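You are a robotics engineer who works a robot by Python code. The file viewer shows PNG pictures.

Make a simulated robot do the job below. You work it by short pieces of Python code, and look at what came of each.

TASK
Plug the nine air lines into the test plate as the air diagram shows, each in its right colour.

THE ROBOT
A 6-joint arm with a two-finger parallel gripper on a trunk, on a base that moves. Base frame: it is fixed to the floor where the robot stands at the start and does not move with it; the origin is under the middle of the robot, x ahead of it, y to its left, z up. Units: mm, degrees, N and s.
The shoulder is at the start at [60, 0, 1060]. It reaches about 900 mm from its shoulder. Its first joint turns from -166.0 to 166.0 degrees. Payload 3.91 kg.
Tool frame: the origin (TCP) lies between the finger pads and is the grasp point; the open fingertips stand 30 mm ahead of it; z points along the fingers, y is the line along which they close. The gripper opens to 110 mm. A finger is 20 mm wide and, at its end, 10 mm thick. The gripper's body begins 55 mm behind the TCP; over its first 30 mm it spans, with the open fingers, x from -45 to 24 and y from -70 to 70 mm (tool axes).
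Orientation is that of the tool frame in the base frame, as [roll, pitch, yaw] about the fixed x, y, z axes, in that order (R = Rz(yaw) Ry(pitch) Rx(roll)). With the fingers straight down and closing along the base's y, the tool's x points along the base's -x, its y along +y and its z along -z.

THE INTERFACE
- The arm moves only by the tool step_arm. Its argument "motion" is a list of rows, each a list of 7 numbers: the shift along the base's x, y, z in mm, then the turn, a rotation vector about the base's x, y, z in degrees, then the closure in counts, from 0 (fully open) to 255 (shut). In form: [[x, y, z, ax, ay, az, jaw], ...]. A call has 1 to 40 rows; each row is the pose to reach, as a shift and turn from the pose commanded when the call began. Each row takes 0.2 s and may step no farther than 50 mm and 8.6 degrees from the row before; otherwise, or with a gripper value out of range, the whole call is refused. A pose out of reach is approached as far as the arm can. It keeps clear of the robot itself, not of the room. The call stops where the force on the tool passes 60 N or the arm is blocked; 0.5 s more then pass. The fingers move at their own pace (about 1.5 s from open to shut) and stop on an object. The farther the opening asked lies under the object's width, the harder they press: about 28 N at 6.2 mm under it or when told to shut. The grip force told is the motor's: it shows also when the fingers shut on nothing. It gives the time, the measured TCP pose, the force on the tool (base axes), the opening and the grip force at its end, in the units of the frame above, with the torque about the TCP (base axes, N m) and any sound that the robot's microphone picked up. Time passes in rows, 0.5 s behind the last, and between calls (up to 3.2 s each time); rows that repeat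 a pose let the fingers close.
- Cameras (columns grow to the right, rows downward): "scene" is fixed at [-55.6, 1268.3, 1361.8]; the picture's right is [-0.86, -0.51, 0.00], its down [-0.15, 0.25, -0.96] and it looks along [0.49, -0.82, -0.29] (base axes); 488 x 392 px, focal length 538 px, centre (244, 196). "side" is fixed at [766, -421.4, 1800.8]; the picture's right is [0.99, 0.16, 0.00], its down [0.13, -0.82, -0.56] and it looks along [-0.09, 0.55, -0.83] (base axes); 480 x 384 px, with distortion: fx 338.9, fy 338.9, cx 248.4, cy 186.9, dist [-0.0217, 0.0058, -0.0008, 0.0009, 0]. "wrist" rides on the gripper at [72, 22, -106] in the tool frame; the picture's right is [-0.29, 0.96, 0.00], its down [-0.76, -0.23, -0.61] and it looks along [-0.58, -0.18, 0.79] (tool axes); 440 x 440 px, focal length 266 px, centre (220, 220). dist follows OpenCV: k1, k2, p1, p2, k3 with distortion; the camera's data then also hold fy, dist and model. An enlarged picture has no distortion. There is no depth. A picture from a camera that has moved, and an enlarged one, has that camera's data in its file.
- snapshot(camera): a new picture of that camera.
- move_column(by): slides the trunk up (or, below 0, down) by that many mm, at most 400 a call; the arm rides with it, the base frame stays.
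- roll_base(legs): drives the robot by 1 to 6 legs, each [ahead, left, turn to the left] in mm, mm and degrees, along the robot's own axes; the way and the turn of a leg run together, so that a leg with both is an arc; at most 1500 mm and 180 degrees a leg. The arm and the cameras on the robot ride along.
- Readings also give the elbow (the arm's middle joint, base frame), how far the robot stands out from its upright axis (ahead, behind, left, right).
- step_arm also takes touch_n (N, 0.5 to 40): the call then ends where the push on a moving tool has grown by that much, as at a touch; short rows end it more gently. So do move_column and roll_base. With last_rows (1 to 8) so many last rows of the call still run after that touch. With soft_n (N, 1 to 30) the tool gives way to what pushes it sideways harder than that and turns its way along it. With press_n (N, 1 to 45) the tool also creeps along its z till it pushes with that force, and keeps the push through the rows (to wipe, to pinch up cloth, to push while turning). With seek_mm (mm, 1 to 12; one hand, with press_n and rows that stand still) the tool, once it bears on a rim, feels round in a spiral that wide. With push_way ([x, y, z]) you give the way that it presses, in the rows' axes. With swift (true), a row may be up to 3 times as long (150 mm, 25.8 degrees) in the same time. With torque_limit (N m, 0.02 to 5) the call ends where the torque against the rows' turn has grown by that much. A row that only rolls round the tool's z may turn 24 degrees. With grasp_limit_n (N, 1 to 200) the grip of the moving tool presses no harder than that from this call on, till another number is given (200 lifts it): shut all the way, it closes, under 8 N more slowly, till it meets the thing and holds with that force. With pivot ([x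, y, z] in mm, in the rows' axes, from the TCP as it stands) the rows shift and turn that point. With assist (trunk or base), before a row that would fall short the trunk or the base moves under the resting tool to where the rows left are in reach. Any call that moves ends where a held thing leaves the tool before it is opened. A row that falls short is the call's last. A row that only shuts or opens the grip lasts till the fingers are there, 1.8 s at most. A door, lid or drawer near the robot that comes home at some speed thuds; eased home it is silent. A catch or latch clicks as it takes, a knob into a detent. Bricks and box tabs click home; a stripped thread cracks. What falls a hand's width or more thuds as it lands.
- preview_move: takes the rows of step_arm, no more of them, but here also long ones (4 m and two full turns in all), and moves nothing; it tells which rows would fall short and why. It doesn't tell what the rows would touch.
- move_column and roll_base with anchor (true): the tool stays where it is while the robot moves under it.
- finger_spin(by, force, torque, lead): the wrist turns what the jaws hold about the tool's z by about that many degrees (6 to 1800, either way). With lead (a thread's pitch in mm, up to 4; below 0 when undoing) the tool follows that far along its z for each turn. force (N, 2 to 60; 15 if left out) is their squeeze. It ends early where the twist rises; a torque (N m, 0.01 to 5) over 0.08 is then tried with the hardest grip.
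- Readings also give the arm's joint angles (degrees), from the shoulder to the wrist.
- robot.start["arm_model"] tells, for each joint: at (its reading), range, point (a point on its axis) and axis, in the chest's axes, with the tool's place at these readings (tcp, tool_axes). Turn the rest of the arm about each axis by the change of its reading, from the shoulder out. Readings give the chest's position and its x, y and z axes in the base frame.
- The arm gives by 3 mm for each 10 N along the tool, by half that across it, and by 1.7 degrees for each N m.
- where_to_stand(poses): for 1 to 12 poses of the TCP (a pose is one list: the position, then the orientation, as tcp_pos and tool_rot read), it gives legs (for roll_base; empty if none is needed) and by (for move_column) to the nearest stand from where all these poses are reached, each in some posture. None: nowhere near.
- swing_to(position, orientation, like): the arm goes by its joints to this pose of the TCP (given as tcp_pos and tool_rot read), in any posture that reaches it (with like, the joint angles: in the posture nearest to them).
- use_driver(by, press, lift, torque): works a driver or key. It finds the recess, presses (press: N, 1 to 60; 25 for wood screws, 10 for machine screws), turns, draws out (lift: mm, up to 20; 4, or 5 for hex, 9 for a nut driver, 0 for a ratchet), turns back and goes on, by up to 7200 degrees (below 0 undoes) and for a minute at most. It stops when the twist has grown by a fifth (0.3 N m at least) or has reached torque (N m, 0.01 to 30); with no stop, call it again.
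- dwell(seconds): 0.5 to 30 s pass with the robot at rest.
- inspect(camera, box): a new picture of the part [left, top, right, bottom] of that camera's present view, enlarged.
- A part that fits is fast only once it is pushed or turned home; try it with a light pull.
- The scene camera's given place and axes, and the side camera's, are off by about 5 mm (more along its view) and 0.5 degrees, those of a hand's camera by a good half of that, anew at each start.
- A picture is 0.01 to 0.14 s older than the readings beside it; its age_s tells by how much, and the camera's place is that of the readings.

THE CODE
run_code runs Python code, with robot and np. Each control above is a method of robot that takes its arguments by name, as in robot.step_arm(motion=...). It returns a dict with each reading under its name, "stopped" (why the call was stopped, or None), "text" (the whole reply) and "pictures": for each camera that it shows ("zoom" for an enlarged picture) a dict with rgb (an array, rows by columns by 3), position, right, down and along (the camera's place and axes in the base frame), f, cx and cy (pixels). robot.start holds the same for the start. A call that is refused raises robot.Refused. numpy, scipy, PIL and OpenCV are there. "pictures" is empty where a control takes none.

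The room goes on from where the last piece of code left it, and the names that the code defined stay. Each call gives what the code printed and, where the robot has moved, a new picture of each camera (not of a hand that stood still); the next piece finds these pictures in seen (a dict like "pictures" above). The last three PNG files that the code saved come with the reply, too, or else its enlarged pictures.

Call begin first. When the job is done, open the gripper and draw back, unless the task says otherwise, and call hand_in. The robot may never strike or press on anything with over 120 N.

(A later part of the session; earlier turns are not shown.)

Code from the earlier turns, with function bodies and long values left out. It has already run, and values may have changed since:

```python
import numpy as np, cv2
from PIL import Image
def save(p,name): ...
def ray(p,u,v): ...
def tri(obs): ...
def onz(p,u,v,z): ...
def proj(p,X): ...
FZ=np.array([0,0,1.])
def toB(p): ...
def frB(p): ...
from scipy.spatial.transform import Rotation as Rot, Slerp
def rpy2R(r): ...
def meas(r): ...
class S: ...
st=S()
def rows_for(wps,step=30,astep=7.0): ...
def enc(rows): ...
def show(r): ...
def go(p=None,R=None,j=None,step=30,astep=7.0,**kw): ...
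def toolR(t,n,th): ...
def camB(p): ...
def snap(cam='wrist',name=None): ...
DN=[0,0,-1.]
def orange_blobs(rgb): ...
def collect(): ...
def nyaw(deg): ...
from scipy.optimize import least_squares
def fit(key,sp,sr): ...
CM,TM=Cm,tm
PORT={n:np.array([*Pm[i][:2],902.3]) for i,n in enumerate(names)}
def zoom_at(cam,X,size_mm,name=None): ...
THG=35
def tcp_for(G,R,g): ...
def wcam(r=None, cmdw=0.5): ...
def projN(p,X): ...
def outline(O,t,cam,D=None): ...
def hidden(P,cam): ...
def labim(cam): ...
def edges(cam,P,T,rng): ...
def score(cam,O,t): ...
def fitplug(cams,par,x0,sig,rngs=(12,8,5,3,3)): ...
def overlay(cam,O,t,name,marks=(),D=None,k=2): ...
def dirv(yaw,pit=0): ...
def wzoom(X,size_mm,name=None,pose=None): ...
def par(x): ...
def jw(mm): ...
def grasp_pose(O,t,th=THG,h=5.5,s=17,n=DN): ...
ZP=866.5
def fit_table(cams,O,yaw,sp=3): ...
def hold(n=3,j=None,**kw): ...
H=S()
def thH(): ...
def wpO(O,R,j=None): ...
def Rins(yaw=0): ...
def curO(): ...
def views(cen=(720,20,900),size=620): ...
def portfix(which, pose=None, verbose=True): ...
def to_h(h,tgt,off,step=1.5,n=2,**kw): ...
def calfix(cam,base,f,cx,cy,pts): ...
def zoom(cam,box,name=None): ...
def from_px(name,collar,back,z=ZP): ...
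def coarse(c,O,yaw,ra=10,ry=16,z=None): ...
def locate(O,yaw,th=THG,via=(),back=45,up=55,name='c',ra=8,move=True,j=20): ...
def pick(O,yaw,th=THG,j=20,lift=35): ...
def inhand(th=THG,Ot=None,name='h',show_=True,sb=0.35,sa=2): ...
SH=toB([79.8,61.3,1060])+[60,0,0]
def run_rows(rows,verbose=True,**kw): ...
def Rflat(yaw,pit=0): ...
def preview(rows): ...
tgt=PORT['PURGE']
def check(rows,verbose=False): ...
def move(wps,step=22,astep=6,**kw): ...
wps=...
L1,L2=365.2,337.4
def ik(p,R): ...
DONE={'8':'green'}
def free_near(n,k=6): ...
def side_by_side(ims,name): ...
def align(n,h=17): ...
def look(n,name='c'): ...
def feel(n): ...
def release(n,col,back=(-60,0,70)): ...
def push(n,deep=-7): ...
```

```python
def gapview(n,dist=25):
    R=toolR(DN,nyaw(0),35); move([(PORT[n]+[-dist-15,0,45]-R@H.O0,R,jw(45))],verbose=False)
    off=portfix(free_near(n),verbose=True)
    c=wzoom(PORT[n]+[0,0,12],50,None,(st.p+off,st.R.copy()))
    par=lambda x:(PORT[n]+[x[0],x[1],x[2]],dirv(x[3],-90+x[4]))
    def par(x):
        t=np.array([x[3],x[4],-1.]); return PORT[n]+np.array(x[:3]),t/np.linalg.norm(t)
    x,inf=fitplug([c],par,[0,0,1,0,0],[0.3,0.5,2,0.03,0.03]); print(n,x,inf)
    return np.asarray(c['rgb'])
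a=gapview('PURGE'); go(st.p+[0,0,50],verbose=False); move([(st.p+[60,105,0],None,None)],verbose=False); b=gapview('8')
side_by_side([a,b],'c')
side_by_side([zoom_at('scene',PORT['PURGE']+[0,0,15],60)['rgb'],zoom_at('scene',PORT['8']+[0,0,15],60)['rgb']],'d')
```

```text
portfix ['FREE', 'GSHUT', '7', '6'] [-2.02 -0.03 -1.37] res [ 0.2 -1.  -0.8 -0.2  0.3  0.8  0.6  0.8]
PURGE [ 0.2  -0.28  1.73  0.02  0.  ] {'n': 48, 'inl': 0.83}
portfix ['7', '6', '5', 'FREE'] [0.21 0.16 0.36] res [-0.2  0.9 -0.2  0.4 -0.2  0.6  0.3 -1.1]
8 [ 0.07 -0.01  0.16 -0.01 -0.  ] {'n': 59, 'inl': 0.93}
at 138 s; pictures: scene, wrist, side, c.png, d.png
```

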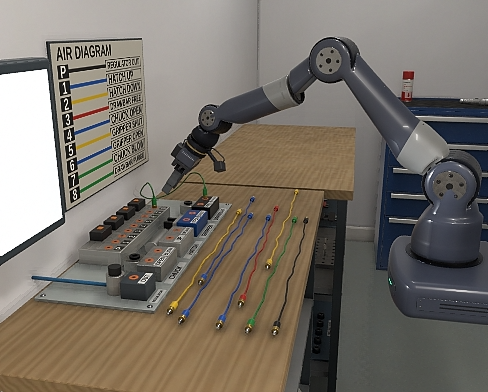

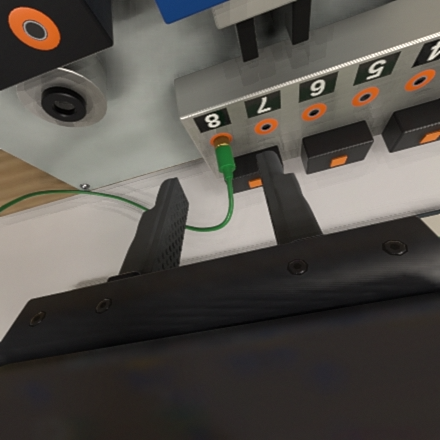

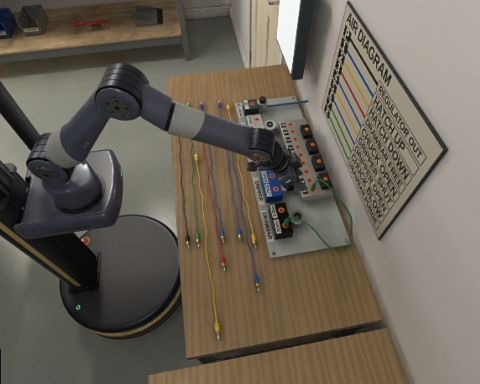

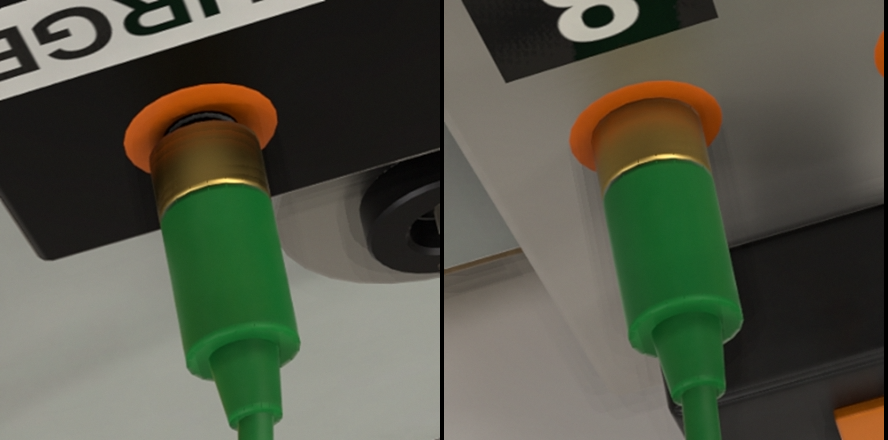

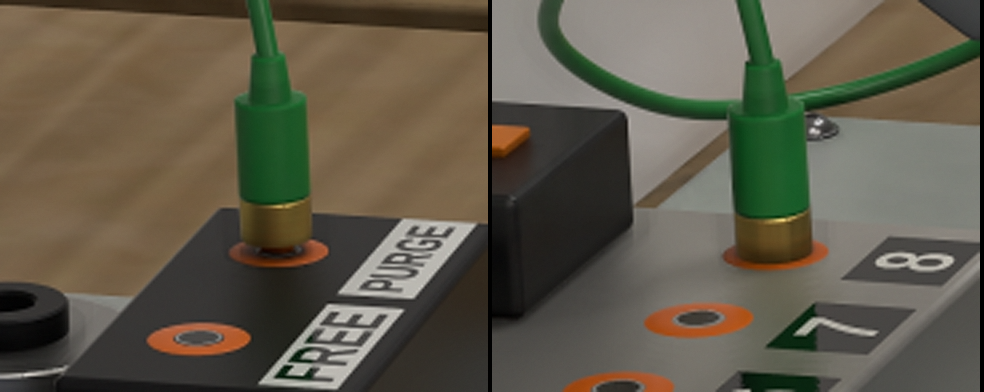

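```python
def regrip(n,gap=1.5):
    H.O,H.t=H.O0.copy(),np.array([np.sin(np.radians(35)),0,np.cos(np.radians(35))]); R=Rins(); tgt=PORT[n]
    p=tgt+[0,0,gap]-R@H.O
    move([(p-R[:,2]*35+[0,0,5],R,jw(24))],verbose=False)
    H.off=portfix(free_near(n)); p=p-H.off
    r=move([(p-R[:,2]*20,R,jw(24)),(p,R,jw(24))],step=5,touch_n=3)
    if r['stopped']: return False
    r=hold(4,255); return True
go(st.p+[-40,0,50],verbose=False); move([(st.p+[-100,-105,0],None,None)],verbose=False)
if regrip('PURGE'):
    for h in (-4,-7,-9.5,-12):
        r,hm,F=to_h(h,PORT['PURGE'],H.off,n=3)
        if F[2]>19: break
    look('PURGE')
```

```text
portfix ['FREE', 'GSHUT', '7', '6'] [-1.57  0.07 -0.94] res [-0.2 -0.4 -0.6  0.3  0.3  0.2  0.9 -0.2]
t 144.6 p [ 756.54 -209.56  940.9 ] err [-0.75 -1.09  0.32] rot [ 0.08 -0.2   0.16] F [ 0.32  0.31 -0.4 ] open 23.4 g 0.1 q [26.2, 51.8, 0.0, 69.3, 30.5, 30.3, -49.0] {}
t 145.8 p [ 756.23 -209.24  941.2 ] err [-1.06 -0.77  0.62] rot [ 0.08 -0.2   0.16] F [-0.03 -0.09 -0.3 ] open 11.4 g 27.9 q [26.2, 51.7, 0.0, 69.4, 30.4, 30.3, -48.9] {}
   >> ['mean force: [0.14, -0.61, 0.19]']
   >> ['mean force: [-2.63, 0.2, 9.9]']
  cmd h -4.0 meas h 2.3 F [-2.56  0.27  9.8 ] open 11.4
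   >> ['mean force: [-1.26, 0.77, 11.03]']
  cmd h -7.0 meas h 1.3 F [-0.82  1.57 11.3 ] open 11.4
   >> ['mean force: [-2.97, 2.62, 15.46]']
  cmd h -9.5 meas h 1.2 F [-2.03  3.26 16.  ] open 11.4
   >> ['mean force: [-3.43, 1.7, 20.13]']
  cmd h -12.0 meas h 1.2 F [-2.59  3.46 20.5 ] open 11.4
at 151 s; pictures: scene, wrist, side, c.png
```

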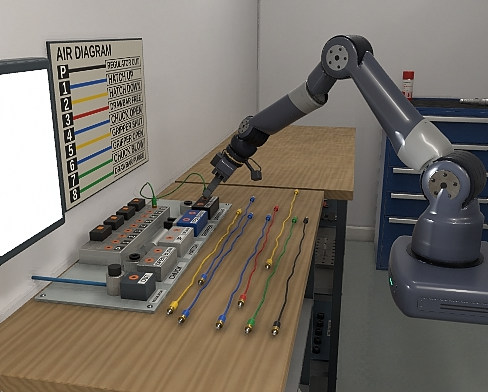

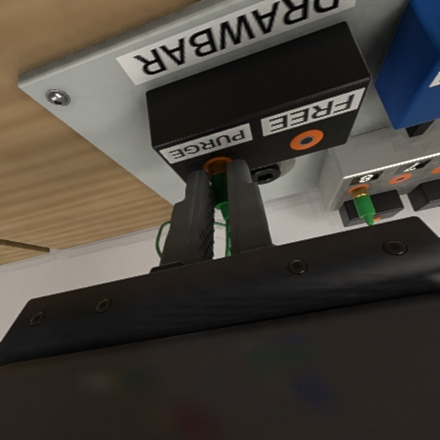

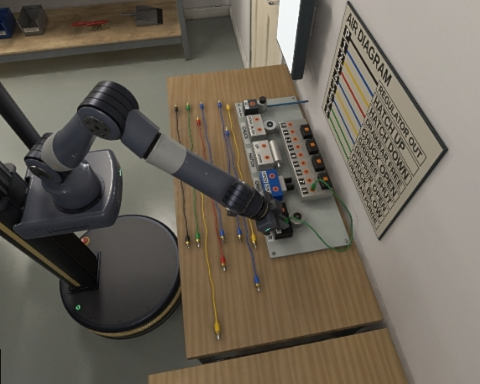

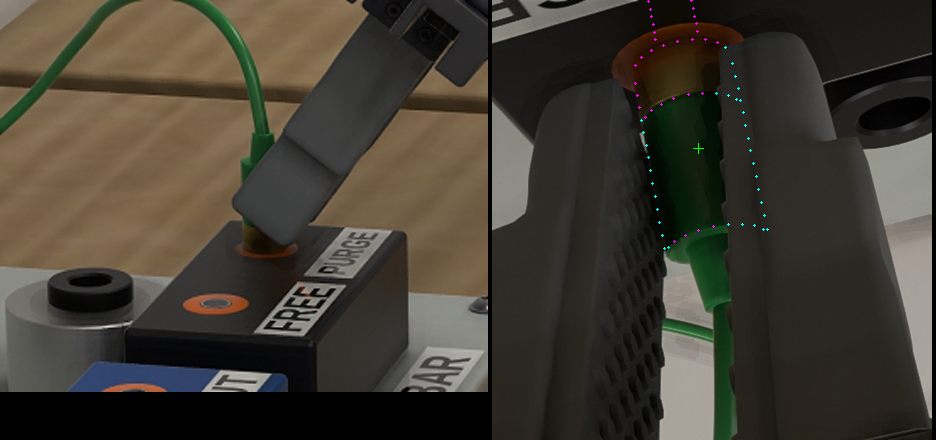

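```python
to_h(0,PORT['PURGE'],H.off)
release('PURGE','green')
zoom_at('scene',PORT['PURGE']+[0,0,15],60,'d')
def push(n):
    tgt=PORT[n]; snapd=False
    for h in (3,-7,-10,-12.5,-15):
        r,hm,F=to_h(h,tgt,H.off,step=1.0,n=3); snapd|='snap' in r['text']
        if h==3 and hm>11.5: print('not going in'); to_h(17,tgt,H.off); return False
        if (snapd and F[2]>16.5) or F[2]>23: break
    r,hm,F=to_h(2.5,tgt,H.off,n=3)
    if F[2]>-2.5: r,hm,F=to_h(4,tgt,H.off,n=3)
    ok=snapd and F[2]<-2.0
    to_h(-0.5,tgt,H.off); print('SEATED' if ok else 'NOT SURE',n); return ok
def locate(O,yaw,th=THG,via=(),back=50,up=55,name='c',ra=8,mv=True,j=20,high=45):
    t=dirv(yaw); p,R,Ot,tt=grasp_pose([O[0],O[1],ZP],t,th)
    if mv: move(list(via)+[(p-t*back+[0,0,up+high],R,jw(j)),(p-t*back+[0,0,up],R,jw(j))],step=30,astep=7)
    c=wzoom(np.array([O[0],O[1],ZP])-t*6,80,None,(st.p.copy(),st.R.copy()))
    X,y=coarse(c,O,yaw,ra); X,y,inf=fit_table([c],X,y,2); print('plug',X,round(y,1),inf)
    overlay(c,X,dirv(y),name,k=1); return X,y
O,yaw=locate([529,400],90,via=[([620,100,1070],Rins(0),jw(20))])
```

```text
>> ['mean force: [-0.07, 0.51, 1.55]']
  cmd h 0.0 meas h 1.3 F [-0.1  1.2  0.4] open 11.4
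   >> ['mean force: [-0.16, 0.06, 0.49]']
t 159.4 p [ 680.53 -208.53 1034.4 ] err [-2.43 -0.05 -0.16] rot [ 0.08 -0.2   0.06] F [0.2  0.57 1.1 ] open 20.5 g 0.1 q [30.4, 34.9, 0.0, 80.9, 29.6, 36.7, -50.1] {}
t 166.1 p [528.64 313.41 942.3 ] err [-0.36 -0.75  0.9 ] rot [-0.3  0.  -0.2] F [0.21 0.88 0.5 ] open 20.5 g 0.0 q [-17.3, 41.6, 0.0, 102.9, 80.0, 52.3, 44.5] {}
plug [529.27 399.61 866.21] 88.3 {'n': 64, 'inl': 0.94}
at 166 s; pictures: scene, wrist, side, d.png, c.png
```

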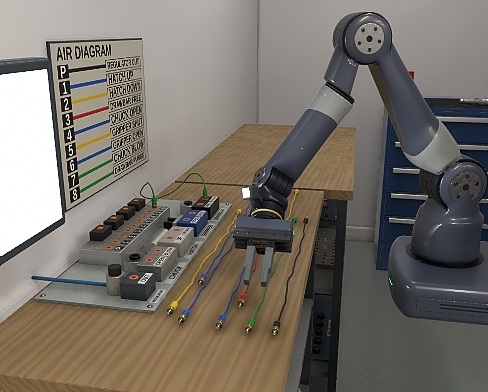

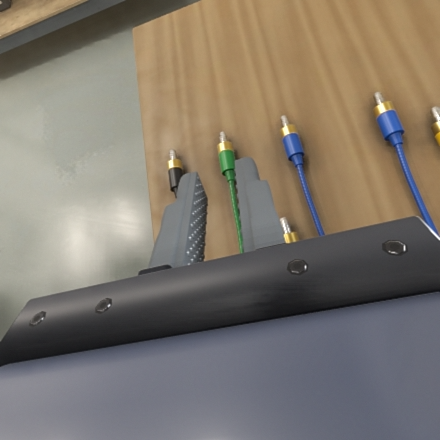

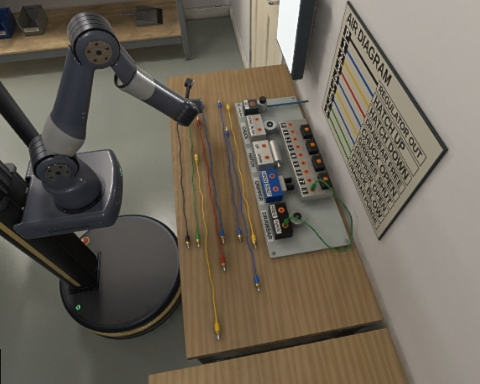

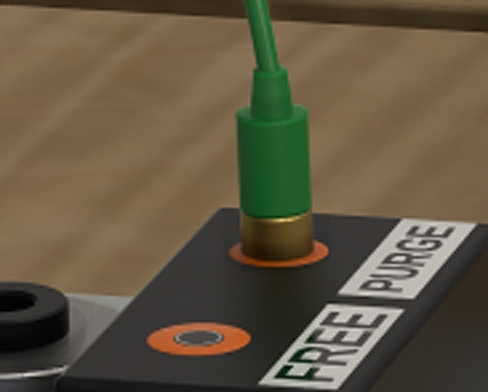

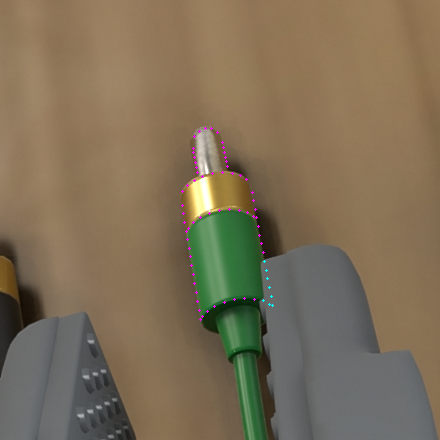

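```python
def pick(O,yaw,th=THG,j=20,lift=35):
    p,R,Ot,tt=grasp_pose([O[0],O[1],ZP],dirv(yaw),th)
    r=move([(p+[0,0,40],R,jw(j)),(p+[0,0,16],R,jw(j))],step=15,verbose=False,touch_n=6)
    if r['stopped']: show(r); return False
    c=wzoom(np.array(O)-dirv(yaw)*8,62,None,(st.p.copy(),st.R.copy())); O2,y2,inf=fit_table([c],O,yaw,2); print('refit',O2,round(y2,1),inf)
    if np.linalg.norm(O2-O)>3.5 or inf['inl']<0.6: overlay(c,O2,dirv(y2),'c'); print('doubtful'); return False
    yaw=(yaw+y2)/2
    p,R,Ot,tt=grasp_pose([O2[0],O2[1],ZP],dirv(yaw),th)
    r=go(p+[0,0,4],R,step=4,touch_n=3,verbose=False)
    if r['stopped']: show(r); print('early touch',st.p-p); return False
    r=go(p+[0,0,-4],R,step=0.5,touch_n=1.5,verbose=False); dz=(meas(r)[0]-p)[2]; print('touch at',(st.p-p)[2].round(1),dz.round(1))
    if not r['stopped']: go(p,verbose=False)
    if dz>2.4: print('high touch'); wzoom(np.array(O)-dirv(yaw)*15,90,'c'); return False
    return grip(th,Ot,lift)
def grip(th,Ot,lift=35):
    r=hold(4,255,verbose=False); print('open',r['opening'],'F',toB(r['contact_force']))
    r=go(st.p+[0,0,lift],step=12,verbose=False)
    H.th=th; H.O0=np.array(Ot)
    H.O,H.t=inhand(th,Ot); return 10.5<r['opening']<13 and H.inf['inl']>0.6
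tgt=PORT['7']
if pick(O,yaw):
    move([wpO([535,350,980],st.R),wpO([600,230,1100],Rins(-50)),wpO([780,30,1090],Rins(0)),wpO(tgt+[-20,10,70],Rins()),wpO(tgt+[0,0,24],Rins())])
    views((700,-50,900),700)
```

```text
refit [529.25 399.12 866.44] 88.0 {'n': 55, 'inl': 0.93}
STOP: stopped in row 13: the force on the tool changed by as much as was asked; the commanded pose now lies on the row's line, as far along as the tool got
touch at -0.5 -0.5
   >> ['mean force: [-0.01, 0.09, 0.34]']
open 11.4 F [0.03 0.09 0.  ]
inhand [37.29  0.14 19.85 35.59  0.62] {'n': 42, 'inl': 0.9}
t 187.6 p [869.03 -63.85 961.6 ] err [ 0.05  1.22 -1.79] rot [ 0.32 -0.11 -0.27] F [-0.87 -0.65 -0.6 ] open 11.7 g 28.0 q [9.0, 58.8, 0.0, 51.4, 9.5, 34.7, -14.9] {}
at 188 s; pictures: scene, wrist, side, h.png, a.png, b.png
```

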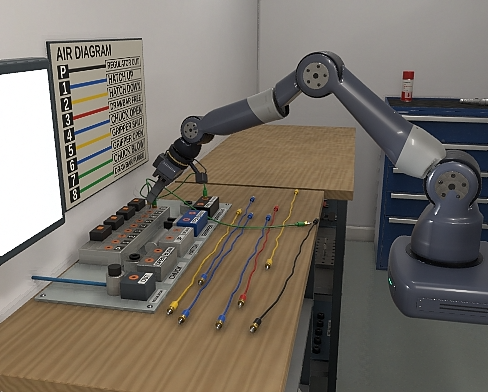

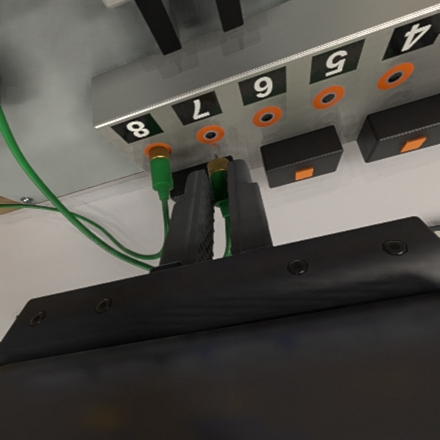

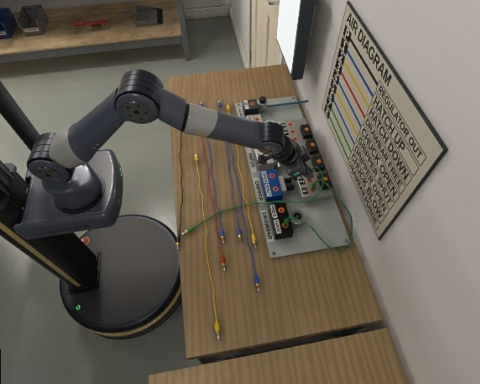

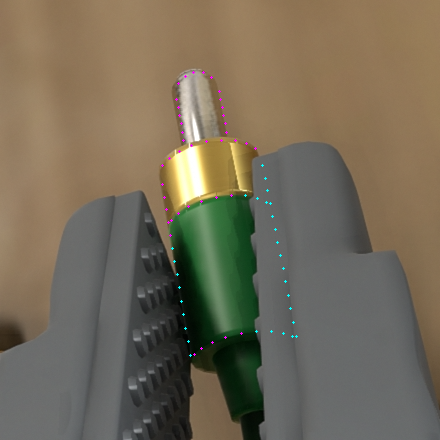

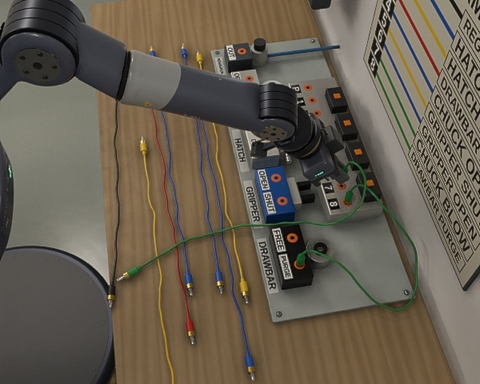

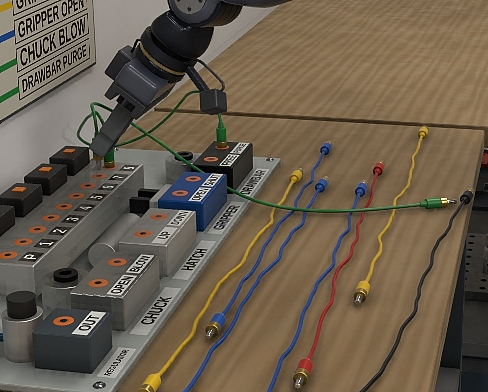

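```python
a=zoom_at('side',[480,-170,866],180,'a'); b=zoom_at('scene',[480,-170,866],160,'b'); c=zoom_at('scene',[520,150,866],420,'c')
for uv in [(100,50),(100,350)]: print(onz(a,*uv,860))
```

```text
[419.99 -72.21 860.  ]
[ 413.55 -230.05  860.  ]
at 188 s; pictures: a.png, b.png, c.png
```

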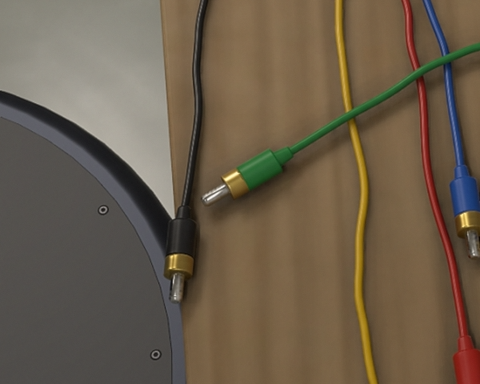

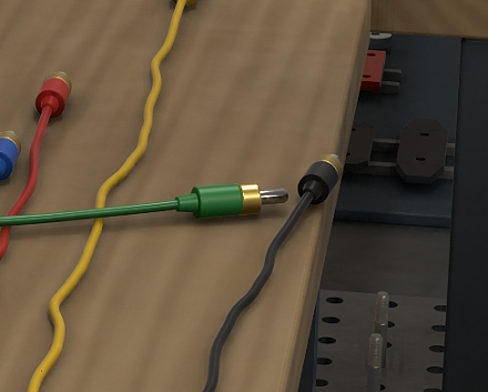

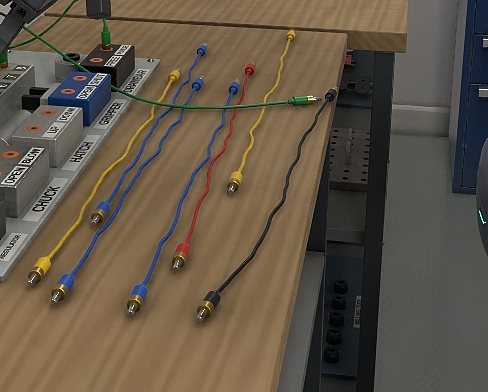

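```python
move([wpO(curO()+[0,0,40],st.R),wpO([900,-30,1050],Rins())],step=8)
a=zoom_at('side',[500,-150,866],220,'a')
move([wpO([890,70,1040],Rins())],step=10)
b=zoom_at('side',[500,-150,866],220,'b')
```

```text
t 191.6 p [ 880.26  -30.06 1087.  ] err [ 0.49  0.08 -0.09] rot [ 0.32 -0.11 -0.27] F [-0.44 -0.06  0.1 ] open 11.7 g 27.6 q [5.7, 53.4, 0.0, 39.4, 4.5, 51.7, -7.1] {}
t 195.1 p [ 870.47   69.62 1075.8 ] err [ 0.71 -0.23 -1.29] rot [ 0.32 -0.11 -0.27] F [-0.19 -0.25 -0.6 ] open 11.7 g 27.6 q [-3.7, 51.3, 0.0, 45.1, -2.7, 48.0, 5.1] {}
at 195 s; pictures: scene, wrist, side, a.png, b.png
```

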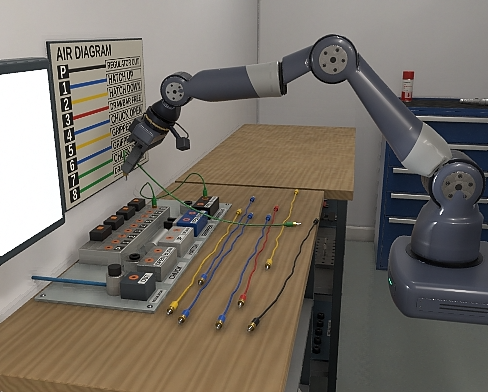

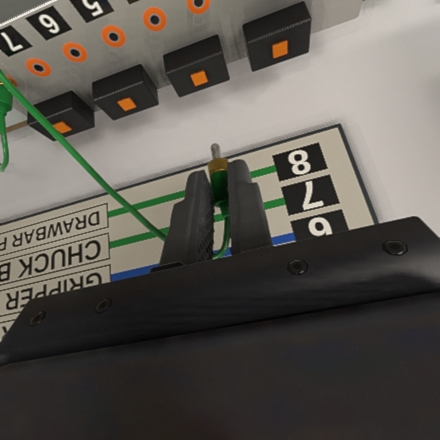

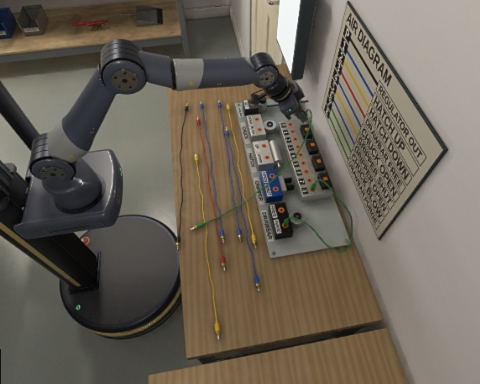

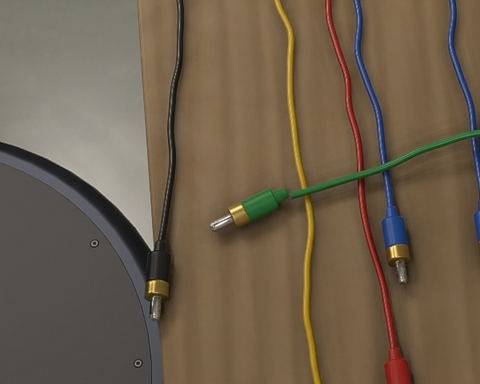

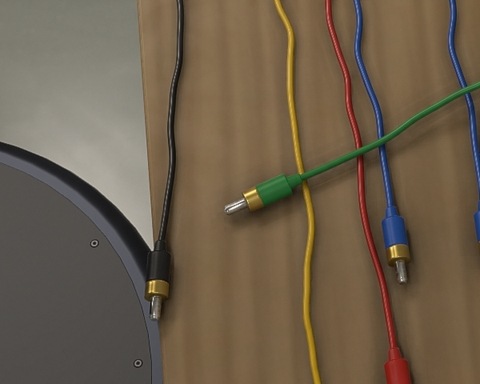

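```python
tgt=PORT['CBLOW']
move([wpO([830,160,1010],Rins()),wpO(tgt+[5,5,60],Rins())],step=10)
a=zoom_at('side',[500,-150,866],220)
move([wpO(tgt+[0,0,24],Rins())],step=6)
b=zoom_at('side',[500,-150,866],220); side_by_side([a['rgb'],b['rgb']],'a')
align('CBLOW')
```

```text
t 200.1 p [759.36 186.94 998.4 ] err [ 0.57  0.05 -0.99] rot [ 0.24 -0.21 -0.22] F [0.11 0.6  0.6 ] open 11.7 g 28.0 q [-17.8, 42.6, 0.0, 75.1, -21.0, 29.5, 33.4] {}
t 201.9 p [753.77 182.24 962.3 ] err [-0.02  0.35 -1.09] rot [ 0.24 -0.21 -0.22] F [ 0.   0.  -0.1] open 11.7 g 27.8 q [-17.5, 45.0, 0.0, 78.1, -24.7, 24.4, 37.4] {}
portfix ['CBLOW', 'COPEN', 'UP', 'DOWN'] [-1.72  0.58 -0.62] res [ 0.9  1.1  1.3  5.7 -0.2 -2.7 -2.4 -5.3]
inhand [37.91  0.14 19.7  37.48  0.61] {'n': 38, 'inl': 0.92}
stem offset [-2.14  0.66] h 22.8
at 204 s; pictures: scene, wrist, side, a.png, c.png
```

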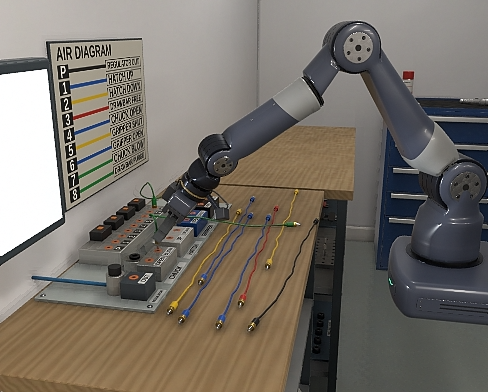

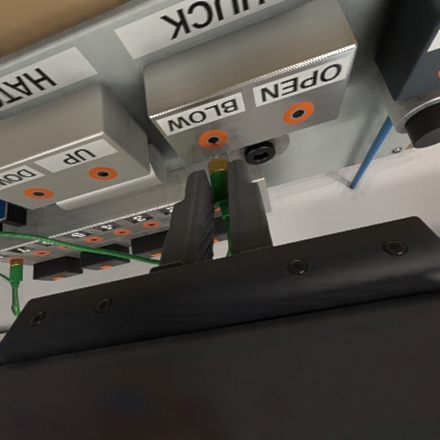

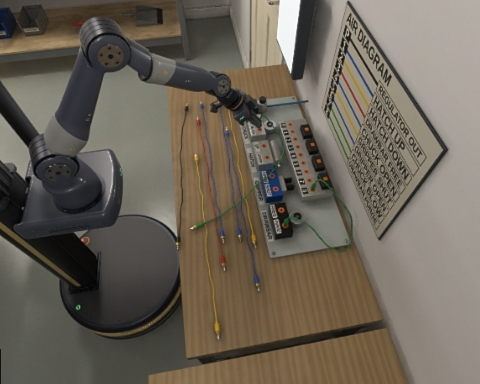

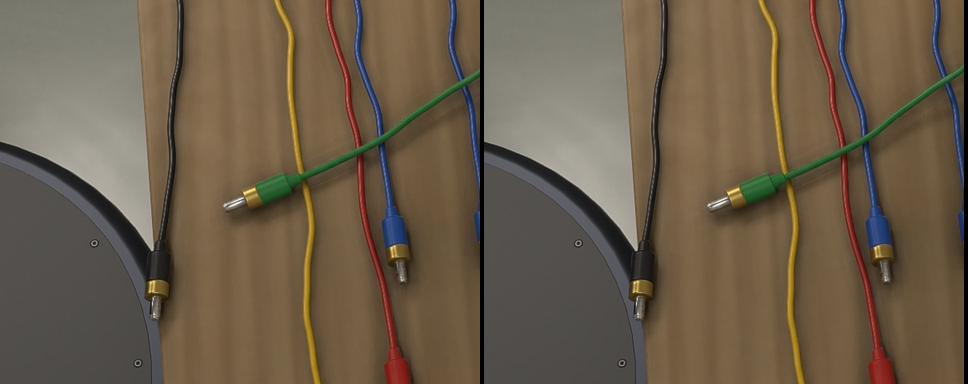

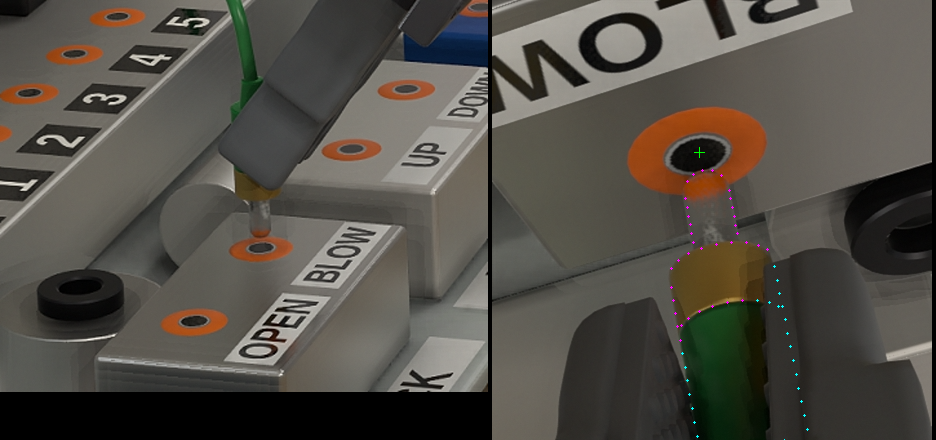

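```python
def finish(n,col,back=(-60,0,70)):
    h=feel(n)
    if h>12.3: look(n); print('on the rim?'); return False
    if push(n):
        release(n,col,back); H.gap=zoom_at('scene',PORT[n]+[0,0,15],60,'d'); return True
    look(n); return False
finish('CBLOW','green')
views((620,0,880),700)
```

```text
STOP: stopped in row 9: the force on the tool changed by as much as was asked; the commanded pose now lies on the row's line, as far along as the tool got
felt at h 10.7 F [-0.28  0.1   0.4 ]
   >> ['mean force: [-2.66, -0.62, 5.31]']
  cmd h 3.0 meas h 7.6 F [-3.    0.21  4.6 ] open 11.7
   >> ['mean force: [-3.57, -1.38, 10.68]', 'heard: snap']
  cmd h -7.0 meas h 0.3 F [-4.34 -0.27 10.7 ] open 11.7
   >> ['mean force: [-4.03, -2.27, 15.8]']
  cmd h -10.0 meas h 0.2 F [-4.95 -0.79 16.8 ] open 11.7
   >> ['mean force: [-0.95, 1.49, -8.22]']
  cmd h 2.5 meas h 0.3 F [-0.08  0.98 -9.  ] open 11.7
   >> ['mean force: [-2.65, 0.01, -2.76]']
  cmd h -0.5 meas h 0.4 F [-1.96  1.65 -1.9 ] open 11.7
SEATED CBLOW
   >> ['mean force: [-0.62, 0.17, -0.5]']
t 222.6 p [ 680.16  180.19 1036.5 ] err [-1.21 -1.05  1.05] rot [ 0.33  0.09 -0.27] F [ 0.29  0.22 -0.2 ] open 19.6 g 0.1 q [-20.1, 29.4, 0.0, 89.4, -23.6, 29.4, 37.7] {}
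at 223 s; pictures: scene, wrist, side, d.png, a.png, b.png
```

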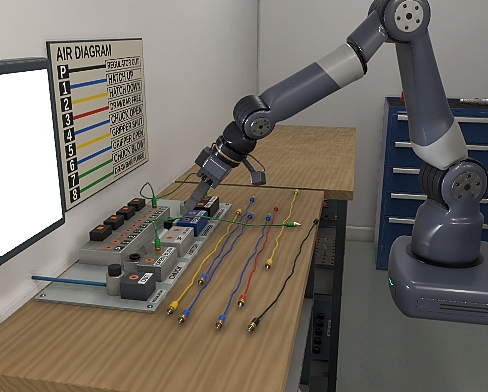

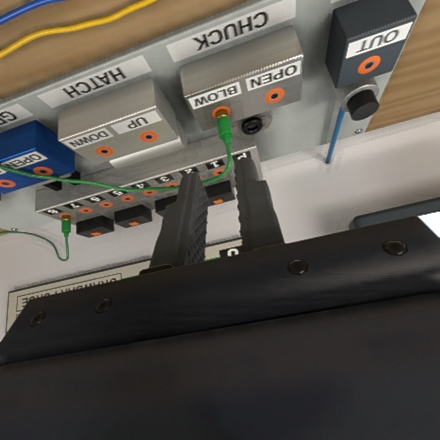

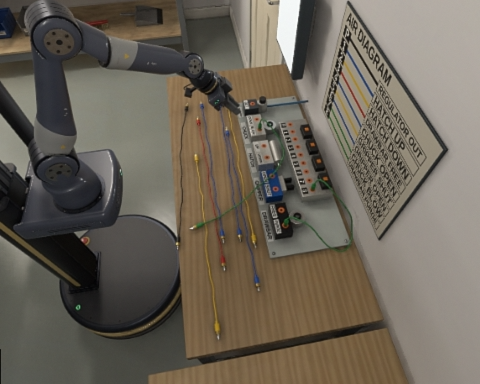

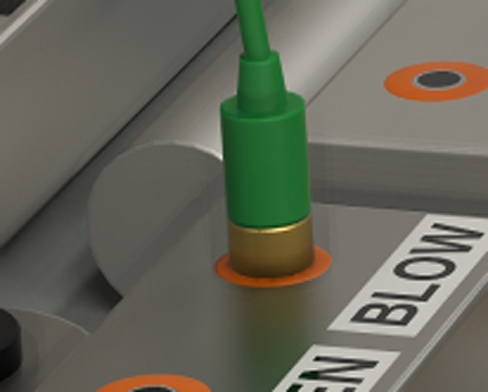

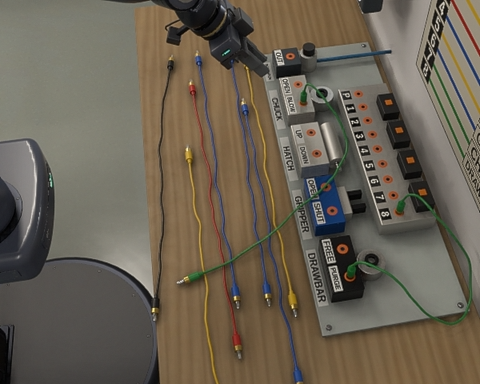

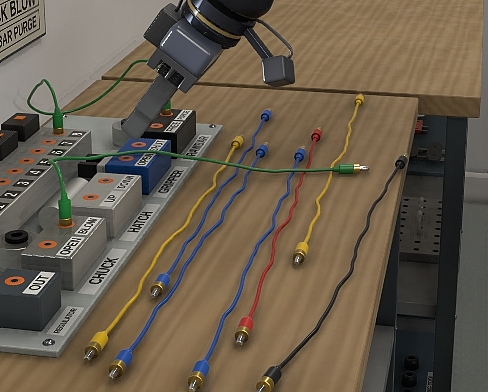

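```python
a=zoom_at('side',[480,-170,866],180,'a')
O,yaw=from_px('a',(178,277),(183,222)); print(O,yaw)
O,yaw=locate(O,yaw,via=[([560,0,1080],Rins(0),jw(26))],j=26,ra=5)
```

```text
[ 451.45 -203.38  866.5 ] -98.25626585083856
t 229.0 p [ 465.2  -118.59  942.9 ] err [ 1.42 -0.15  1.5 ] rot [ 0.16 -0.26 -0.32] F [ 0.03 -0.22  0.4 ] open 25.6 g 0.0 q [-2.8, 36.8, 0.0, 113.7, -62.4, 64.8, -31.9] {}
plug [ 452.3  -200.6   865.65] -98.3 {'n': 72, 'inl': 0.75}
at 229 s; pictures: scene, wrist, side, a.png, c.png
```

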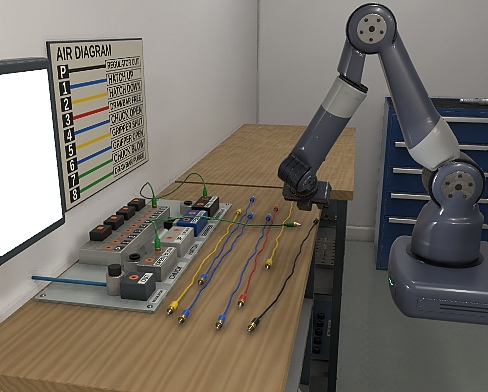

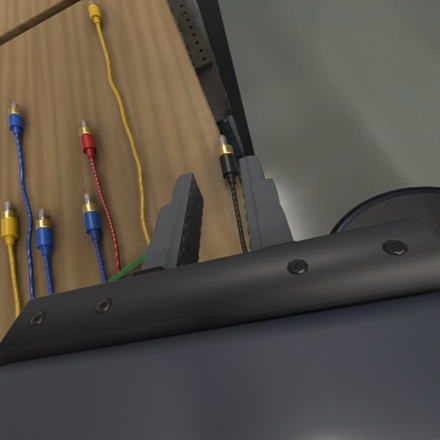

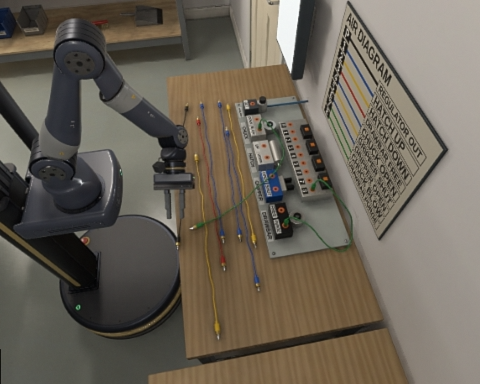

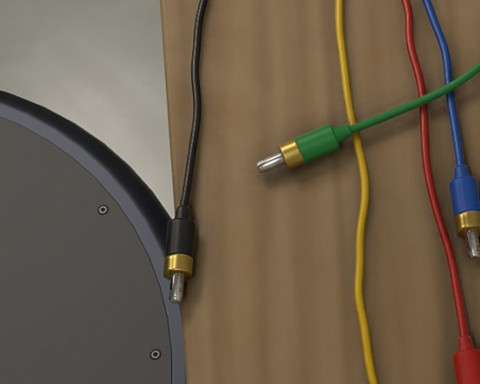

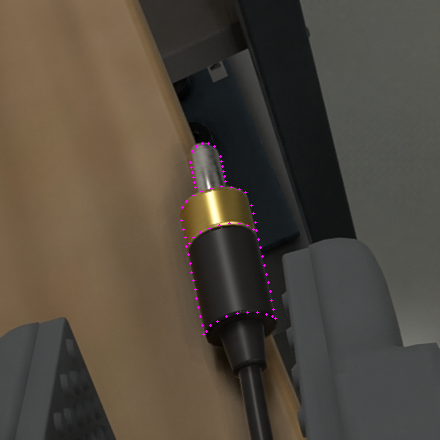

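```python
def pick(O,yaw,th=THG,j=20,lift=35,bias=(0,0,0),hi=2.4):
    p,R,Ot,tt=grasp_pose([O[0],O[1],ZP],dirv(yaw),th)
    r=move([(p+[0,0,40],R,jw(j)),(p+[0,0,16],R,jw(j))],step=15,verbose=False,touch_n=6)
    if r['stopped']: show(r); return False
    c=wzoom(np.array(O)-dirv(yaw)*8,62,None,(st.p.copy(),st.R.copy())); O2,y2,inf=fit_table([c],O,yaw,2); print('refit',O2,round(y2,1),inf)
    if np.linalg.norm(O2-O)>3.5 or inf['inl']<0.6: overlay(c,O2,dirv(y2),'c'); print('doubtful'); return False
    yaw=(yaw+y2)/2
    p,R,Ot,tt=grasp_pose([O2[0],O2[1],ZP],dirv(yaw),th); p=p+bias; H.Ot=Ot
    r=go(p+[0,0,12],R,verbose=False)
    r=go(p+[0,0,4],R,step=4,touch_n=3,verbose=False)
    if r['stopped']: show(r); print('early touch',st.p-p); return False
    r=go(p+[0,0,-4],R,step=0.5,touch_n=1.5,verbose=False); dz=(meas(r)[0]-p)[2]; print('touch at',(st.p-p)[2].round(1),dz.round(1))
    if not r['stopped']: go(p,verbose=False)
    if dz>hi: print('high touch'); wzoom(np.array(O)-dirv(yaw)*15,90,'c'); return False
    return grip(th,Ot,lift)
ok=pick(O,yaw,j=25,bias=(1.3,0,0),lift=25); print(ok)
```

```text
refit [ 452.37 -200.34  865.22] -98.1 {'n': 72, 'inl': 0.74}
STOP: stopped in row 13: the force on the tool changed by as much as was asked; the commanded pose now lies on the row's line, as far along as the tool got
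touch at -1.4 -1.4
   >> ['mean force: [0.74, 0.19, 1.47]']
open 11.2 F [0.65 0.94 0.9 ]
inhand [38.49  0.2  19.93 34.3   0.95] {'n': 38, 'inl': 0.84}
True
at 239 s; pictures: scene, wrist, side, h.png
```

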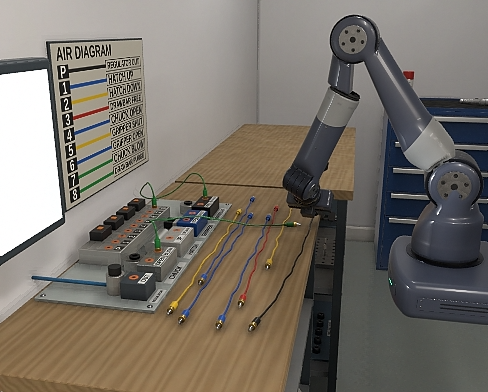

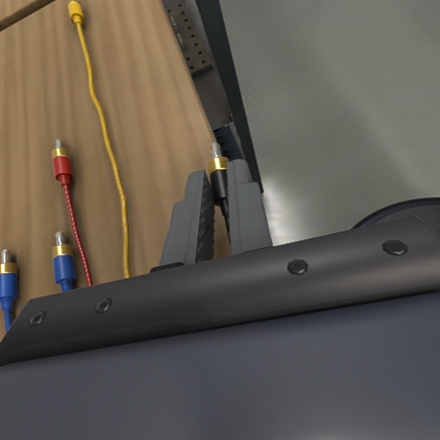

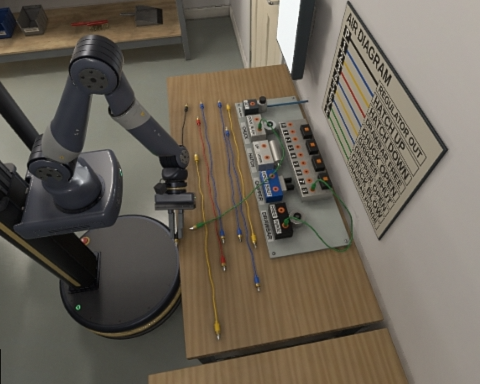

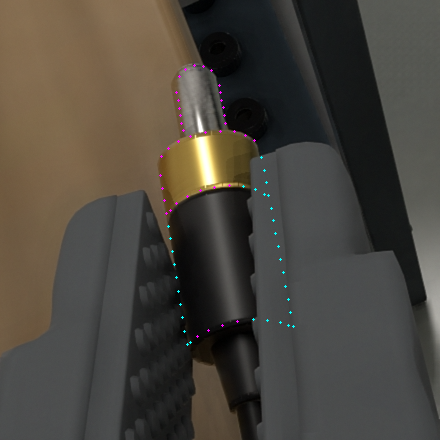

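```python
def portfix(which,pose=None,verbose=True):
    pose=pose or (st.p.copy(),st.R.copy()); p,R=pose; M=R@CM; o=p+R@TM
    c0=dict(position=o,right=M[:,0],down=M[:,1],along=M[:,2],f=265.6,cx=220,cy=220,tool=(p,R,st.last['opening']))
    obs=[]
    for n in which:
        X=PORT[n]
        if (X-o)@M[:,2]<30: continue
        u,v=proj(c0,X)
        if not(15<u<425 and 15<v<300) or hidden(X[None],c0)[0]: continue
        z=wzoom(X,40,None,pose); best=None
        for e,q,hole in orange_blobs(z['rgb']):
            if not hole or abs(q-1)>0.015: continue
            d=np.linalg.norm(np.array(e[0])-proj(z,X))*np.linalg.norm(X-o)/z['f']
            if d<5 and (best is None or d<best[0]): best=(d,e)
        if best: obs.append((n,z,best[1]))
    pm,Rm=meas(st.last); w0=Rot.from_matrix(Rm@R.T).as_rotvec(degrees=True); d0=pm-p
    A=np.radians(np.arange(0,360,15)); ring=np.c_[9*np.cos(A),9*np.sin(A),0*A]; G=p+R@np.array([4,0,41.])
    def res(x):
        out=[]; Q=Rot.from_rotvec(x[3:],degrees=True).as_matrix()
        for n,z,e in obs:
            uv=projN(z,G+(PORT[n]+ring-x[:3]-G)@Q); ce=cv2.fitEllipse((uv*100).astype(np.float32))[0]
            out+=list((np.array(ce)/100-0.5-np.array(e[0]))/z['f']/0.0007)
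        return np.array(out+list((x[:3]-d0)/0.9)+list((x[3:]-w0)/0.1))
    hs=np.array([.2,.2,.2,.05,.05,.05])
    s=least_squares(res,np.r_[d0,w0],loss='soft_l1',jac=lambda d:np.stack([(res(d+h*e)-res(d-h*e))/(2*h) for e,h in zip(np.eye(6),hs)],1))
    if verbose: print('portfix',[o_[0] for o_ in obs],s.x,'meas',d0,'res',np.round(res(s.x)[:-6],1))
    return s.x[:3]
tgt=PORT['P']
move([wpO([480,-140,1020],st.R),wpO([600,-20,1140],Rins(50)),wpO([780,90,1130],Rins(0)),wpO([870,170,1030],Rins()),wpO(tgt+[0,0,60],Rins()),wpO(tgt+[0,0,24],Rins())],step=18,astep=5)
views((660,230,880),600)
align('P')
```

```text
t 252.3 p [868.09 188.12 966.9 ] err [-0.7   0.84  1.87] rot [ 0.25 -0.2  -0.13] F [-0.51 -0.24  0.8 ] open 11.3 g 28.1 q [-14.6, 60.8, 0.0, 46.1, -12.5, 40.0, 21.8] {}
portfix ['P', '1', '2', '3'] [-1.17  0.09  1.72  0.15 -0.2  -0.07] meas [-0.7   0.84  1.87] res [-0.2 -0.8  0.1  0.1 -0.2  0.2  0.3  0.4]
inhand [38.69 -0.09 19.55 37.18 -0.29] {'n': 38, 'inl': 0.97}
stem offset [-1.95 -0.24] h 25.5
at 253 s; pictures: scene, wrist, side, a.png, b.png, c.png
```

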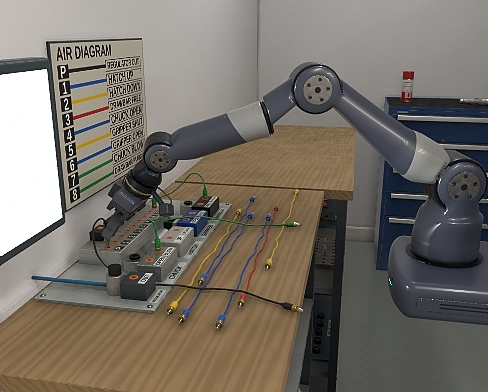

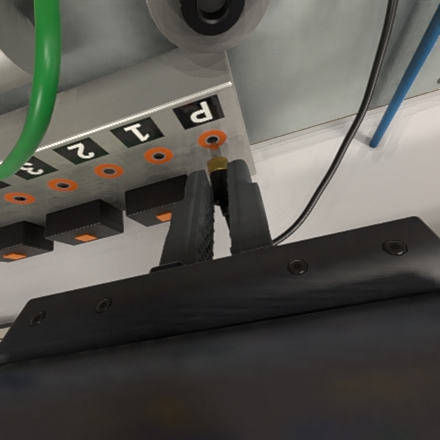

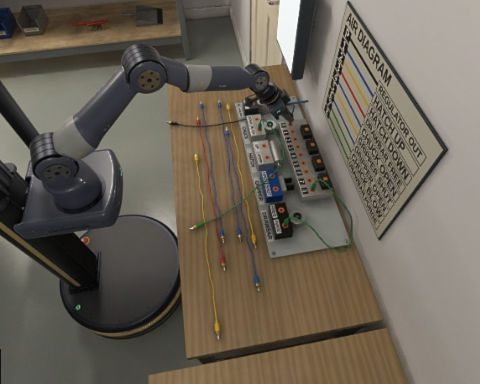

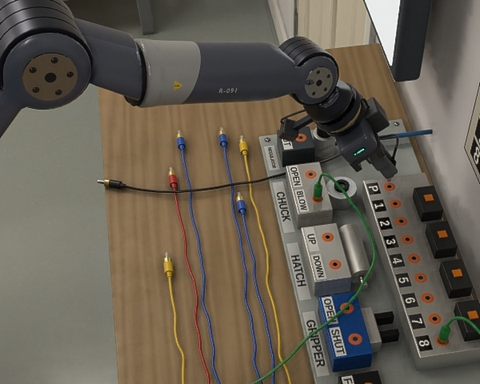

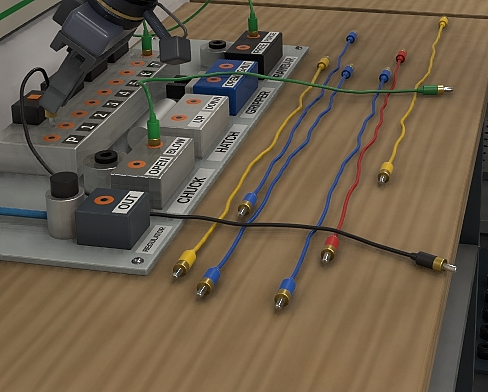

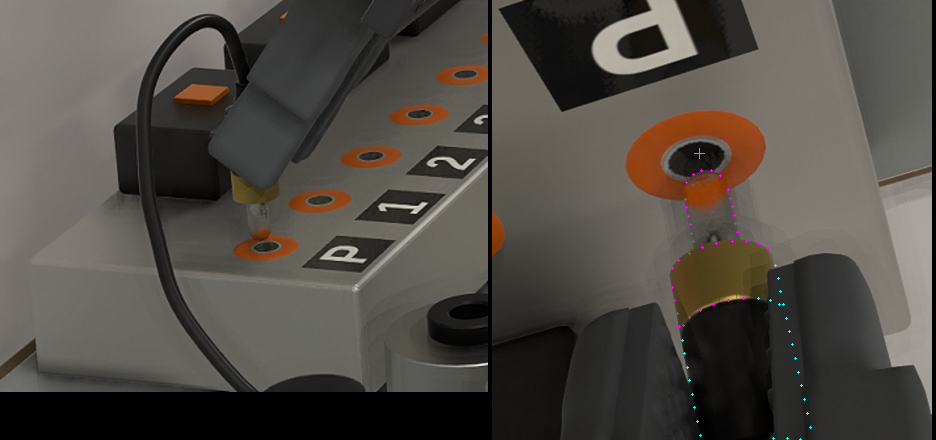

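```python
def refine(n,h=17,tol=0.7,it=3):
    tgt=PORT[n]
    for i in range(it):
        H.off=portfix(free_near(n))
        tip=curO()+H.off+st.R@H.t*8-tgt; hh=(curO()+H.off-tgt)[2]; print('stem offset',tip[:2],'h',hh.round(1))
        if np.linalg.norm(tip[:2])<tol and abs(hh-h)<2: return True
        g=0.8 if abs(hh-h)<3 else 1.0
        go(st.p+[-g*tip[0],-g*tip[1],min(h-hh,0) if abs(hh-h)<1.2 else h-hh],step=3,verbose=False)
    H.off=portfix(free_near(n)); tip=curO()+H.off+st.R@H.t*8-tgt; print('stem offset',tip[:2]); return np.linalg.norm(tip[:2])<1.2
def align(n,h=17):
    H.O,H.t=inhand(H.th,H.O0,show_=False); ok=refine(n,h); look(n); return ok
refine('P'); look('P')
```

```text
portfix ['1', '2', '3'] [-0.13  0.43  0.73  0.26 -0.2  -0.16] meas [ 1.27 -0.9   1.19] res [ 0.5  0.1 -0.2 -0.2 -0.2  0.1]
stem offset [1.04 0.34] h 16.0
portfix ['1', '2', '3'] [-0.98  0.62 -0.38  0.17 -0.2  -0.1 ] meas [-0.44  0.28 -0.11] res [ 0.2 -0.1 -0.1  0.1 -0.1 -0.1]
stem offset [-0.64  0.26] h 14.9
portfix ['1', '2', '3'] [-1.22 -0.25 -0.5   0.23 -0.2  -0.17] meas [ 0.05 -1.78 -1.31] res [ 0.6 -0.2  0.1  0.2 -0.6  0.1]
stem offset [-0.37 -0.81] h 16.9
portfix ['1', '2', '3'] [-1.18  1.31  0.34  0.21 -0.2  -0.14] meas [ 0.11 -0.22  1.39] res [ 0.4  0.3 -0.1 -0.1 -0.3 -0.3]
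stem offset [-0.03  1.4 ]
at 255 s; pictures: scene, wrist, side, c.png
```

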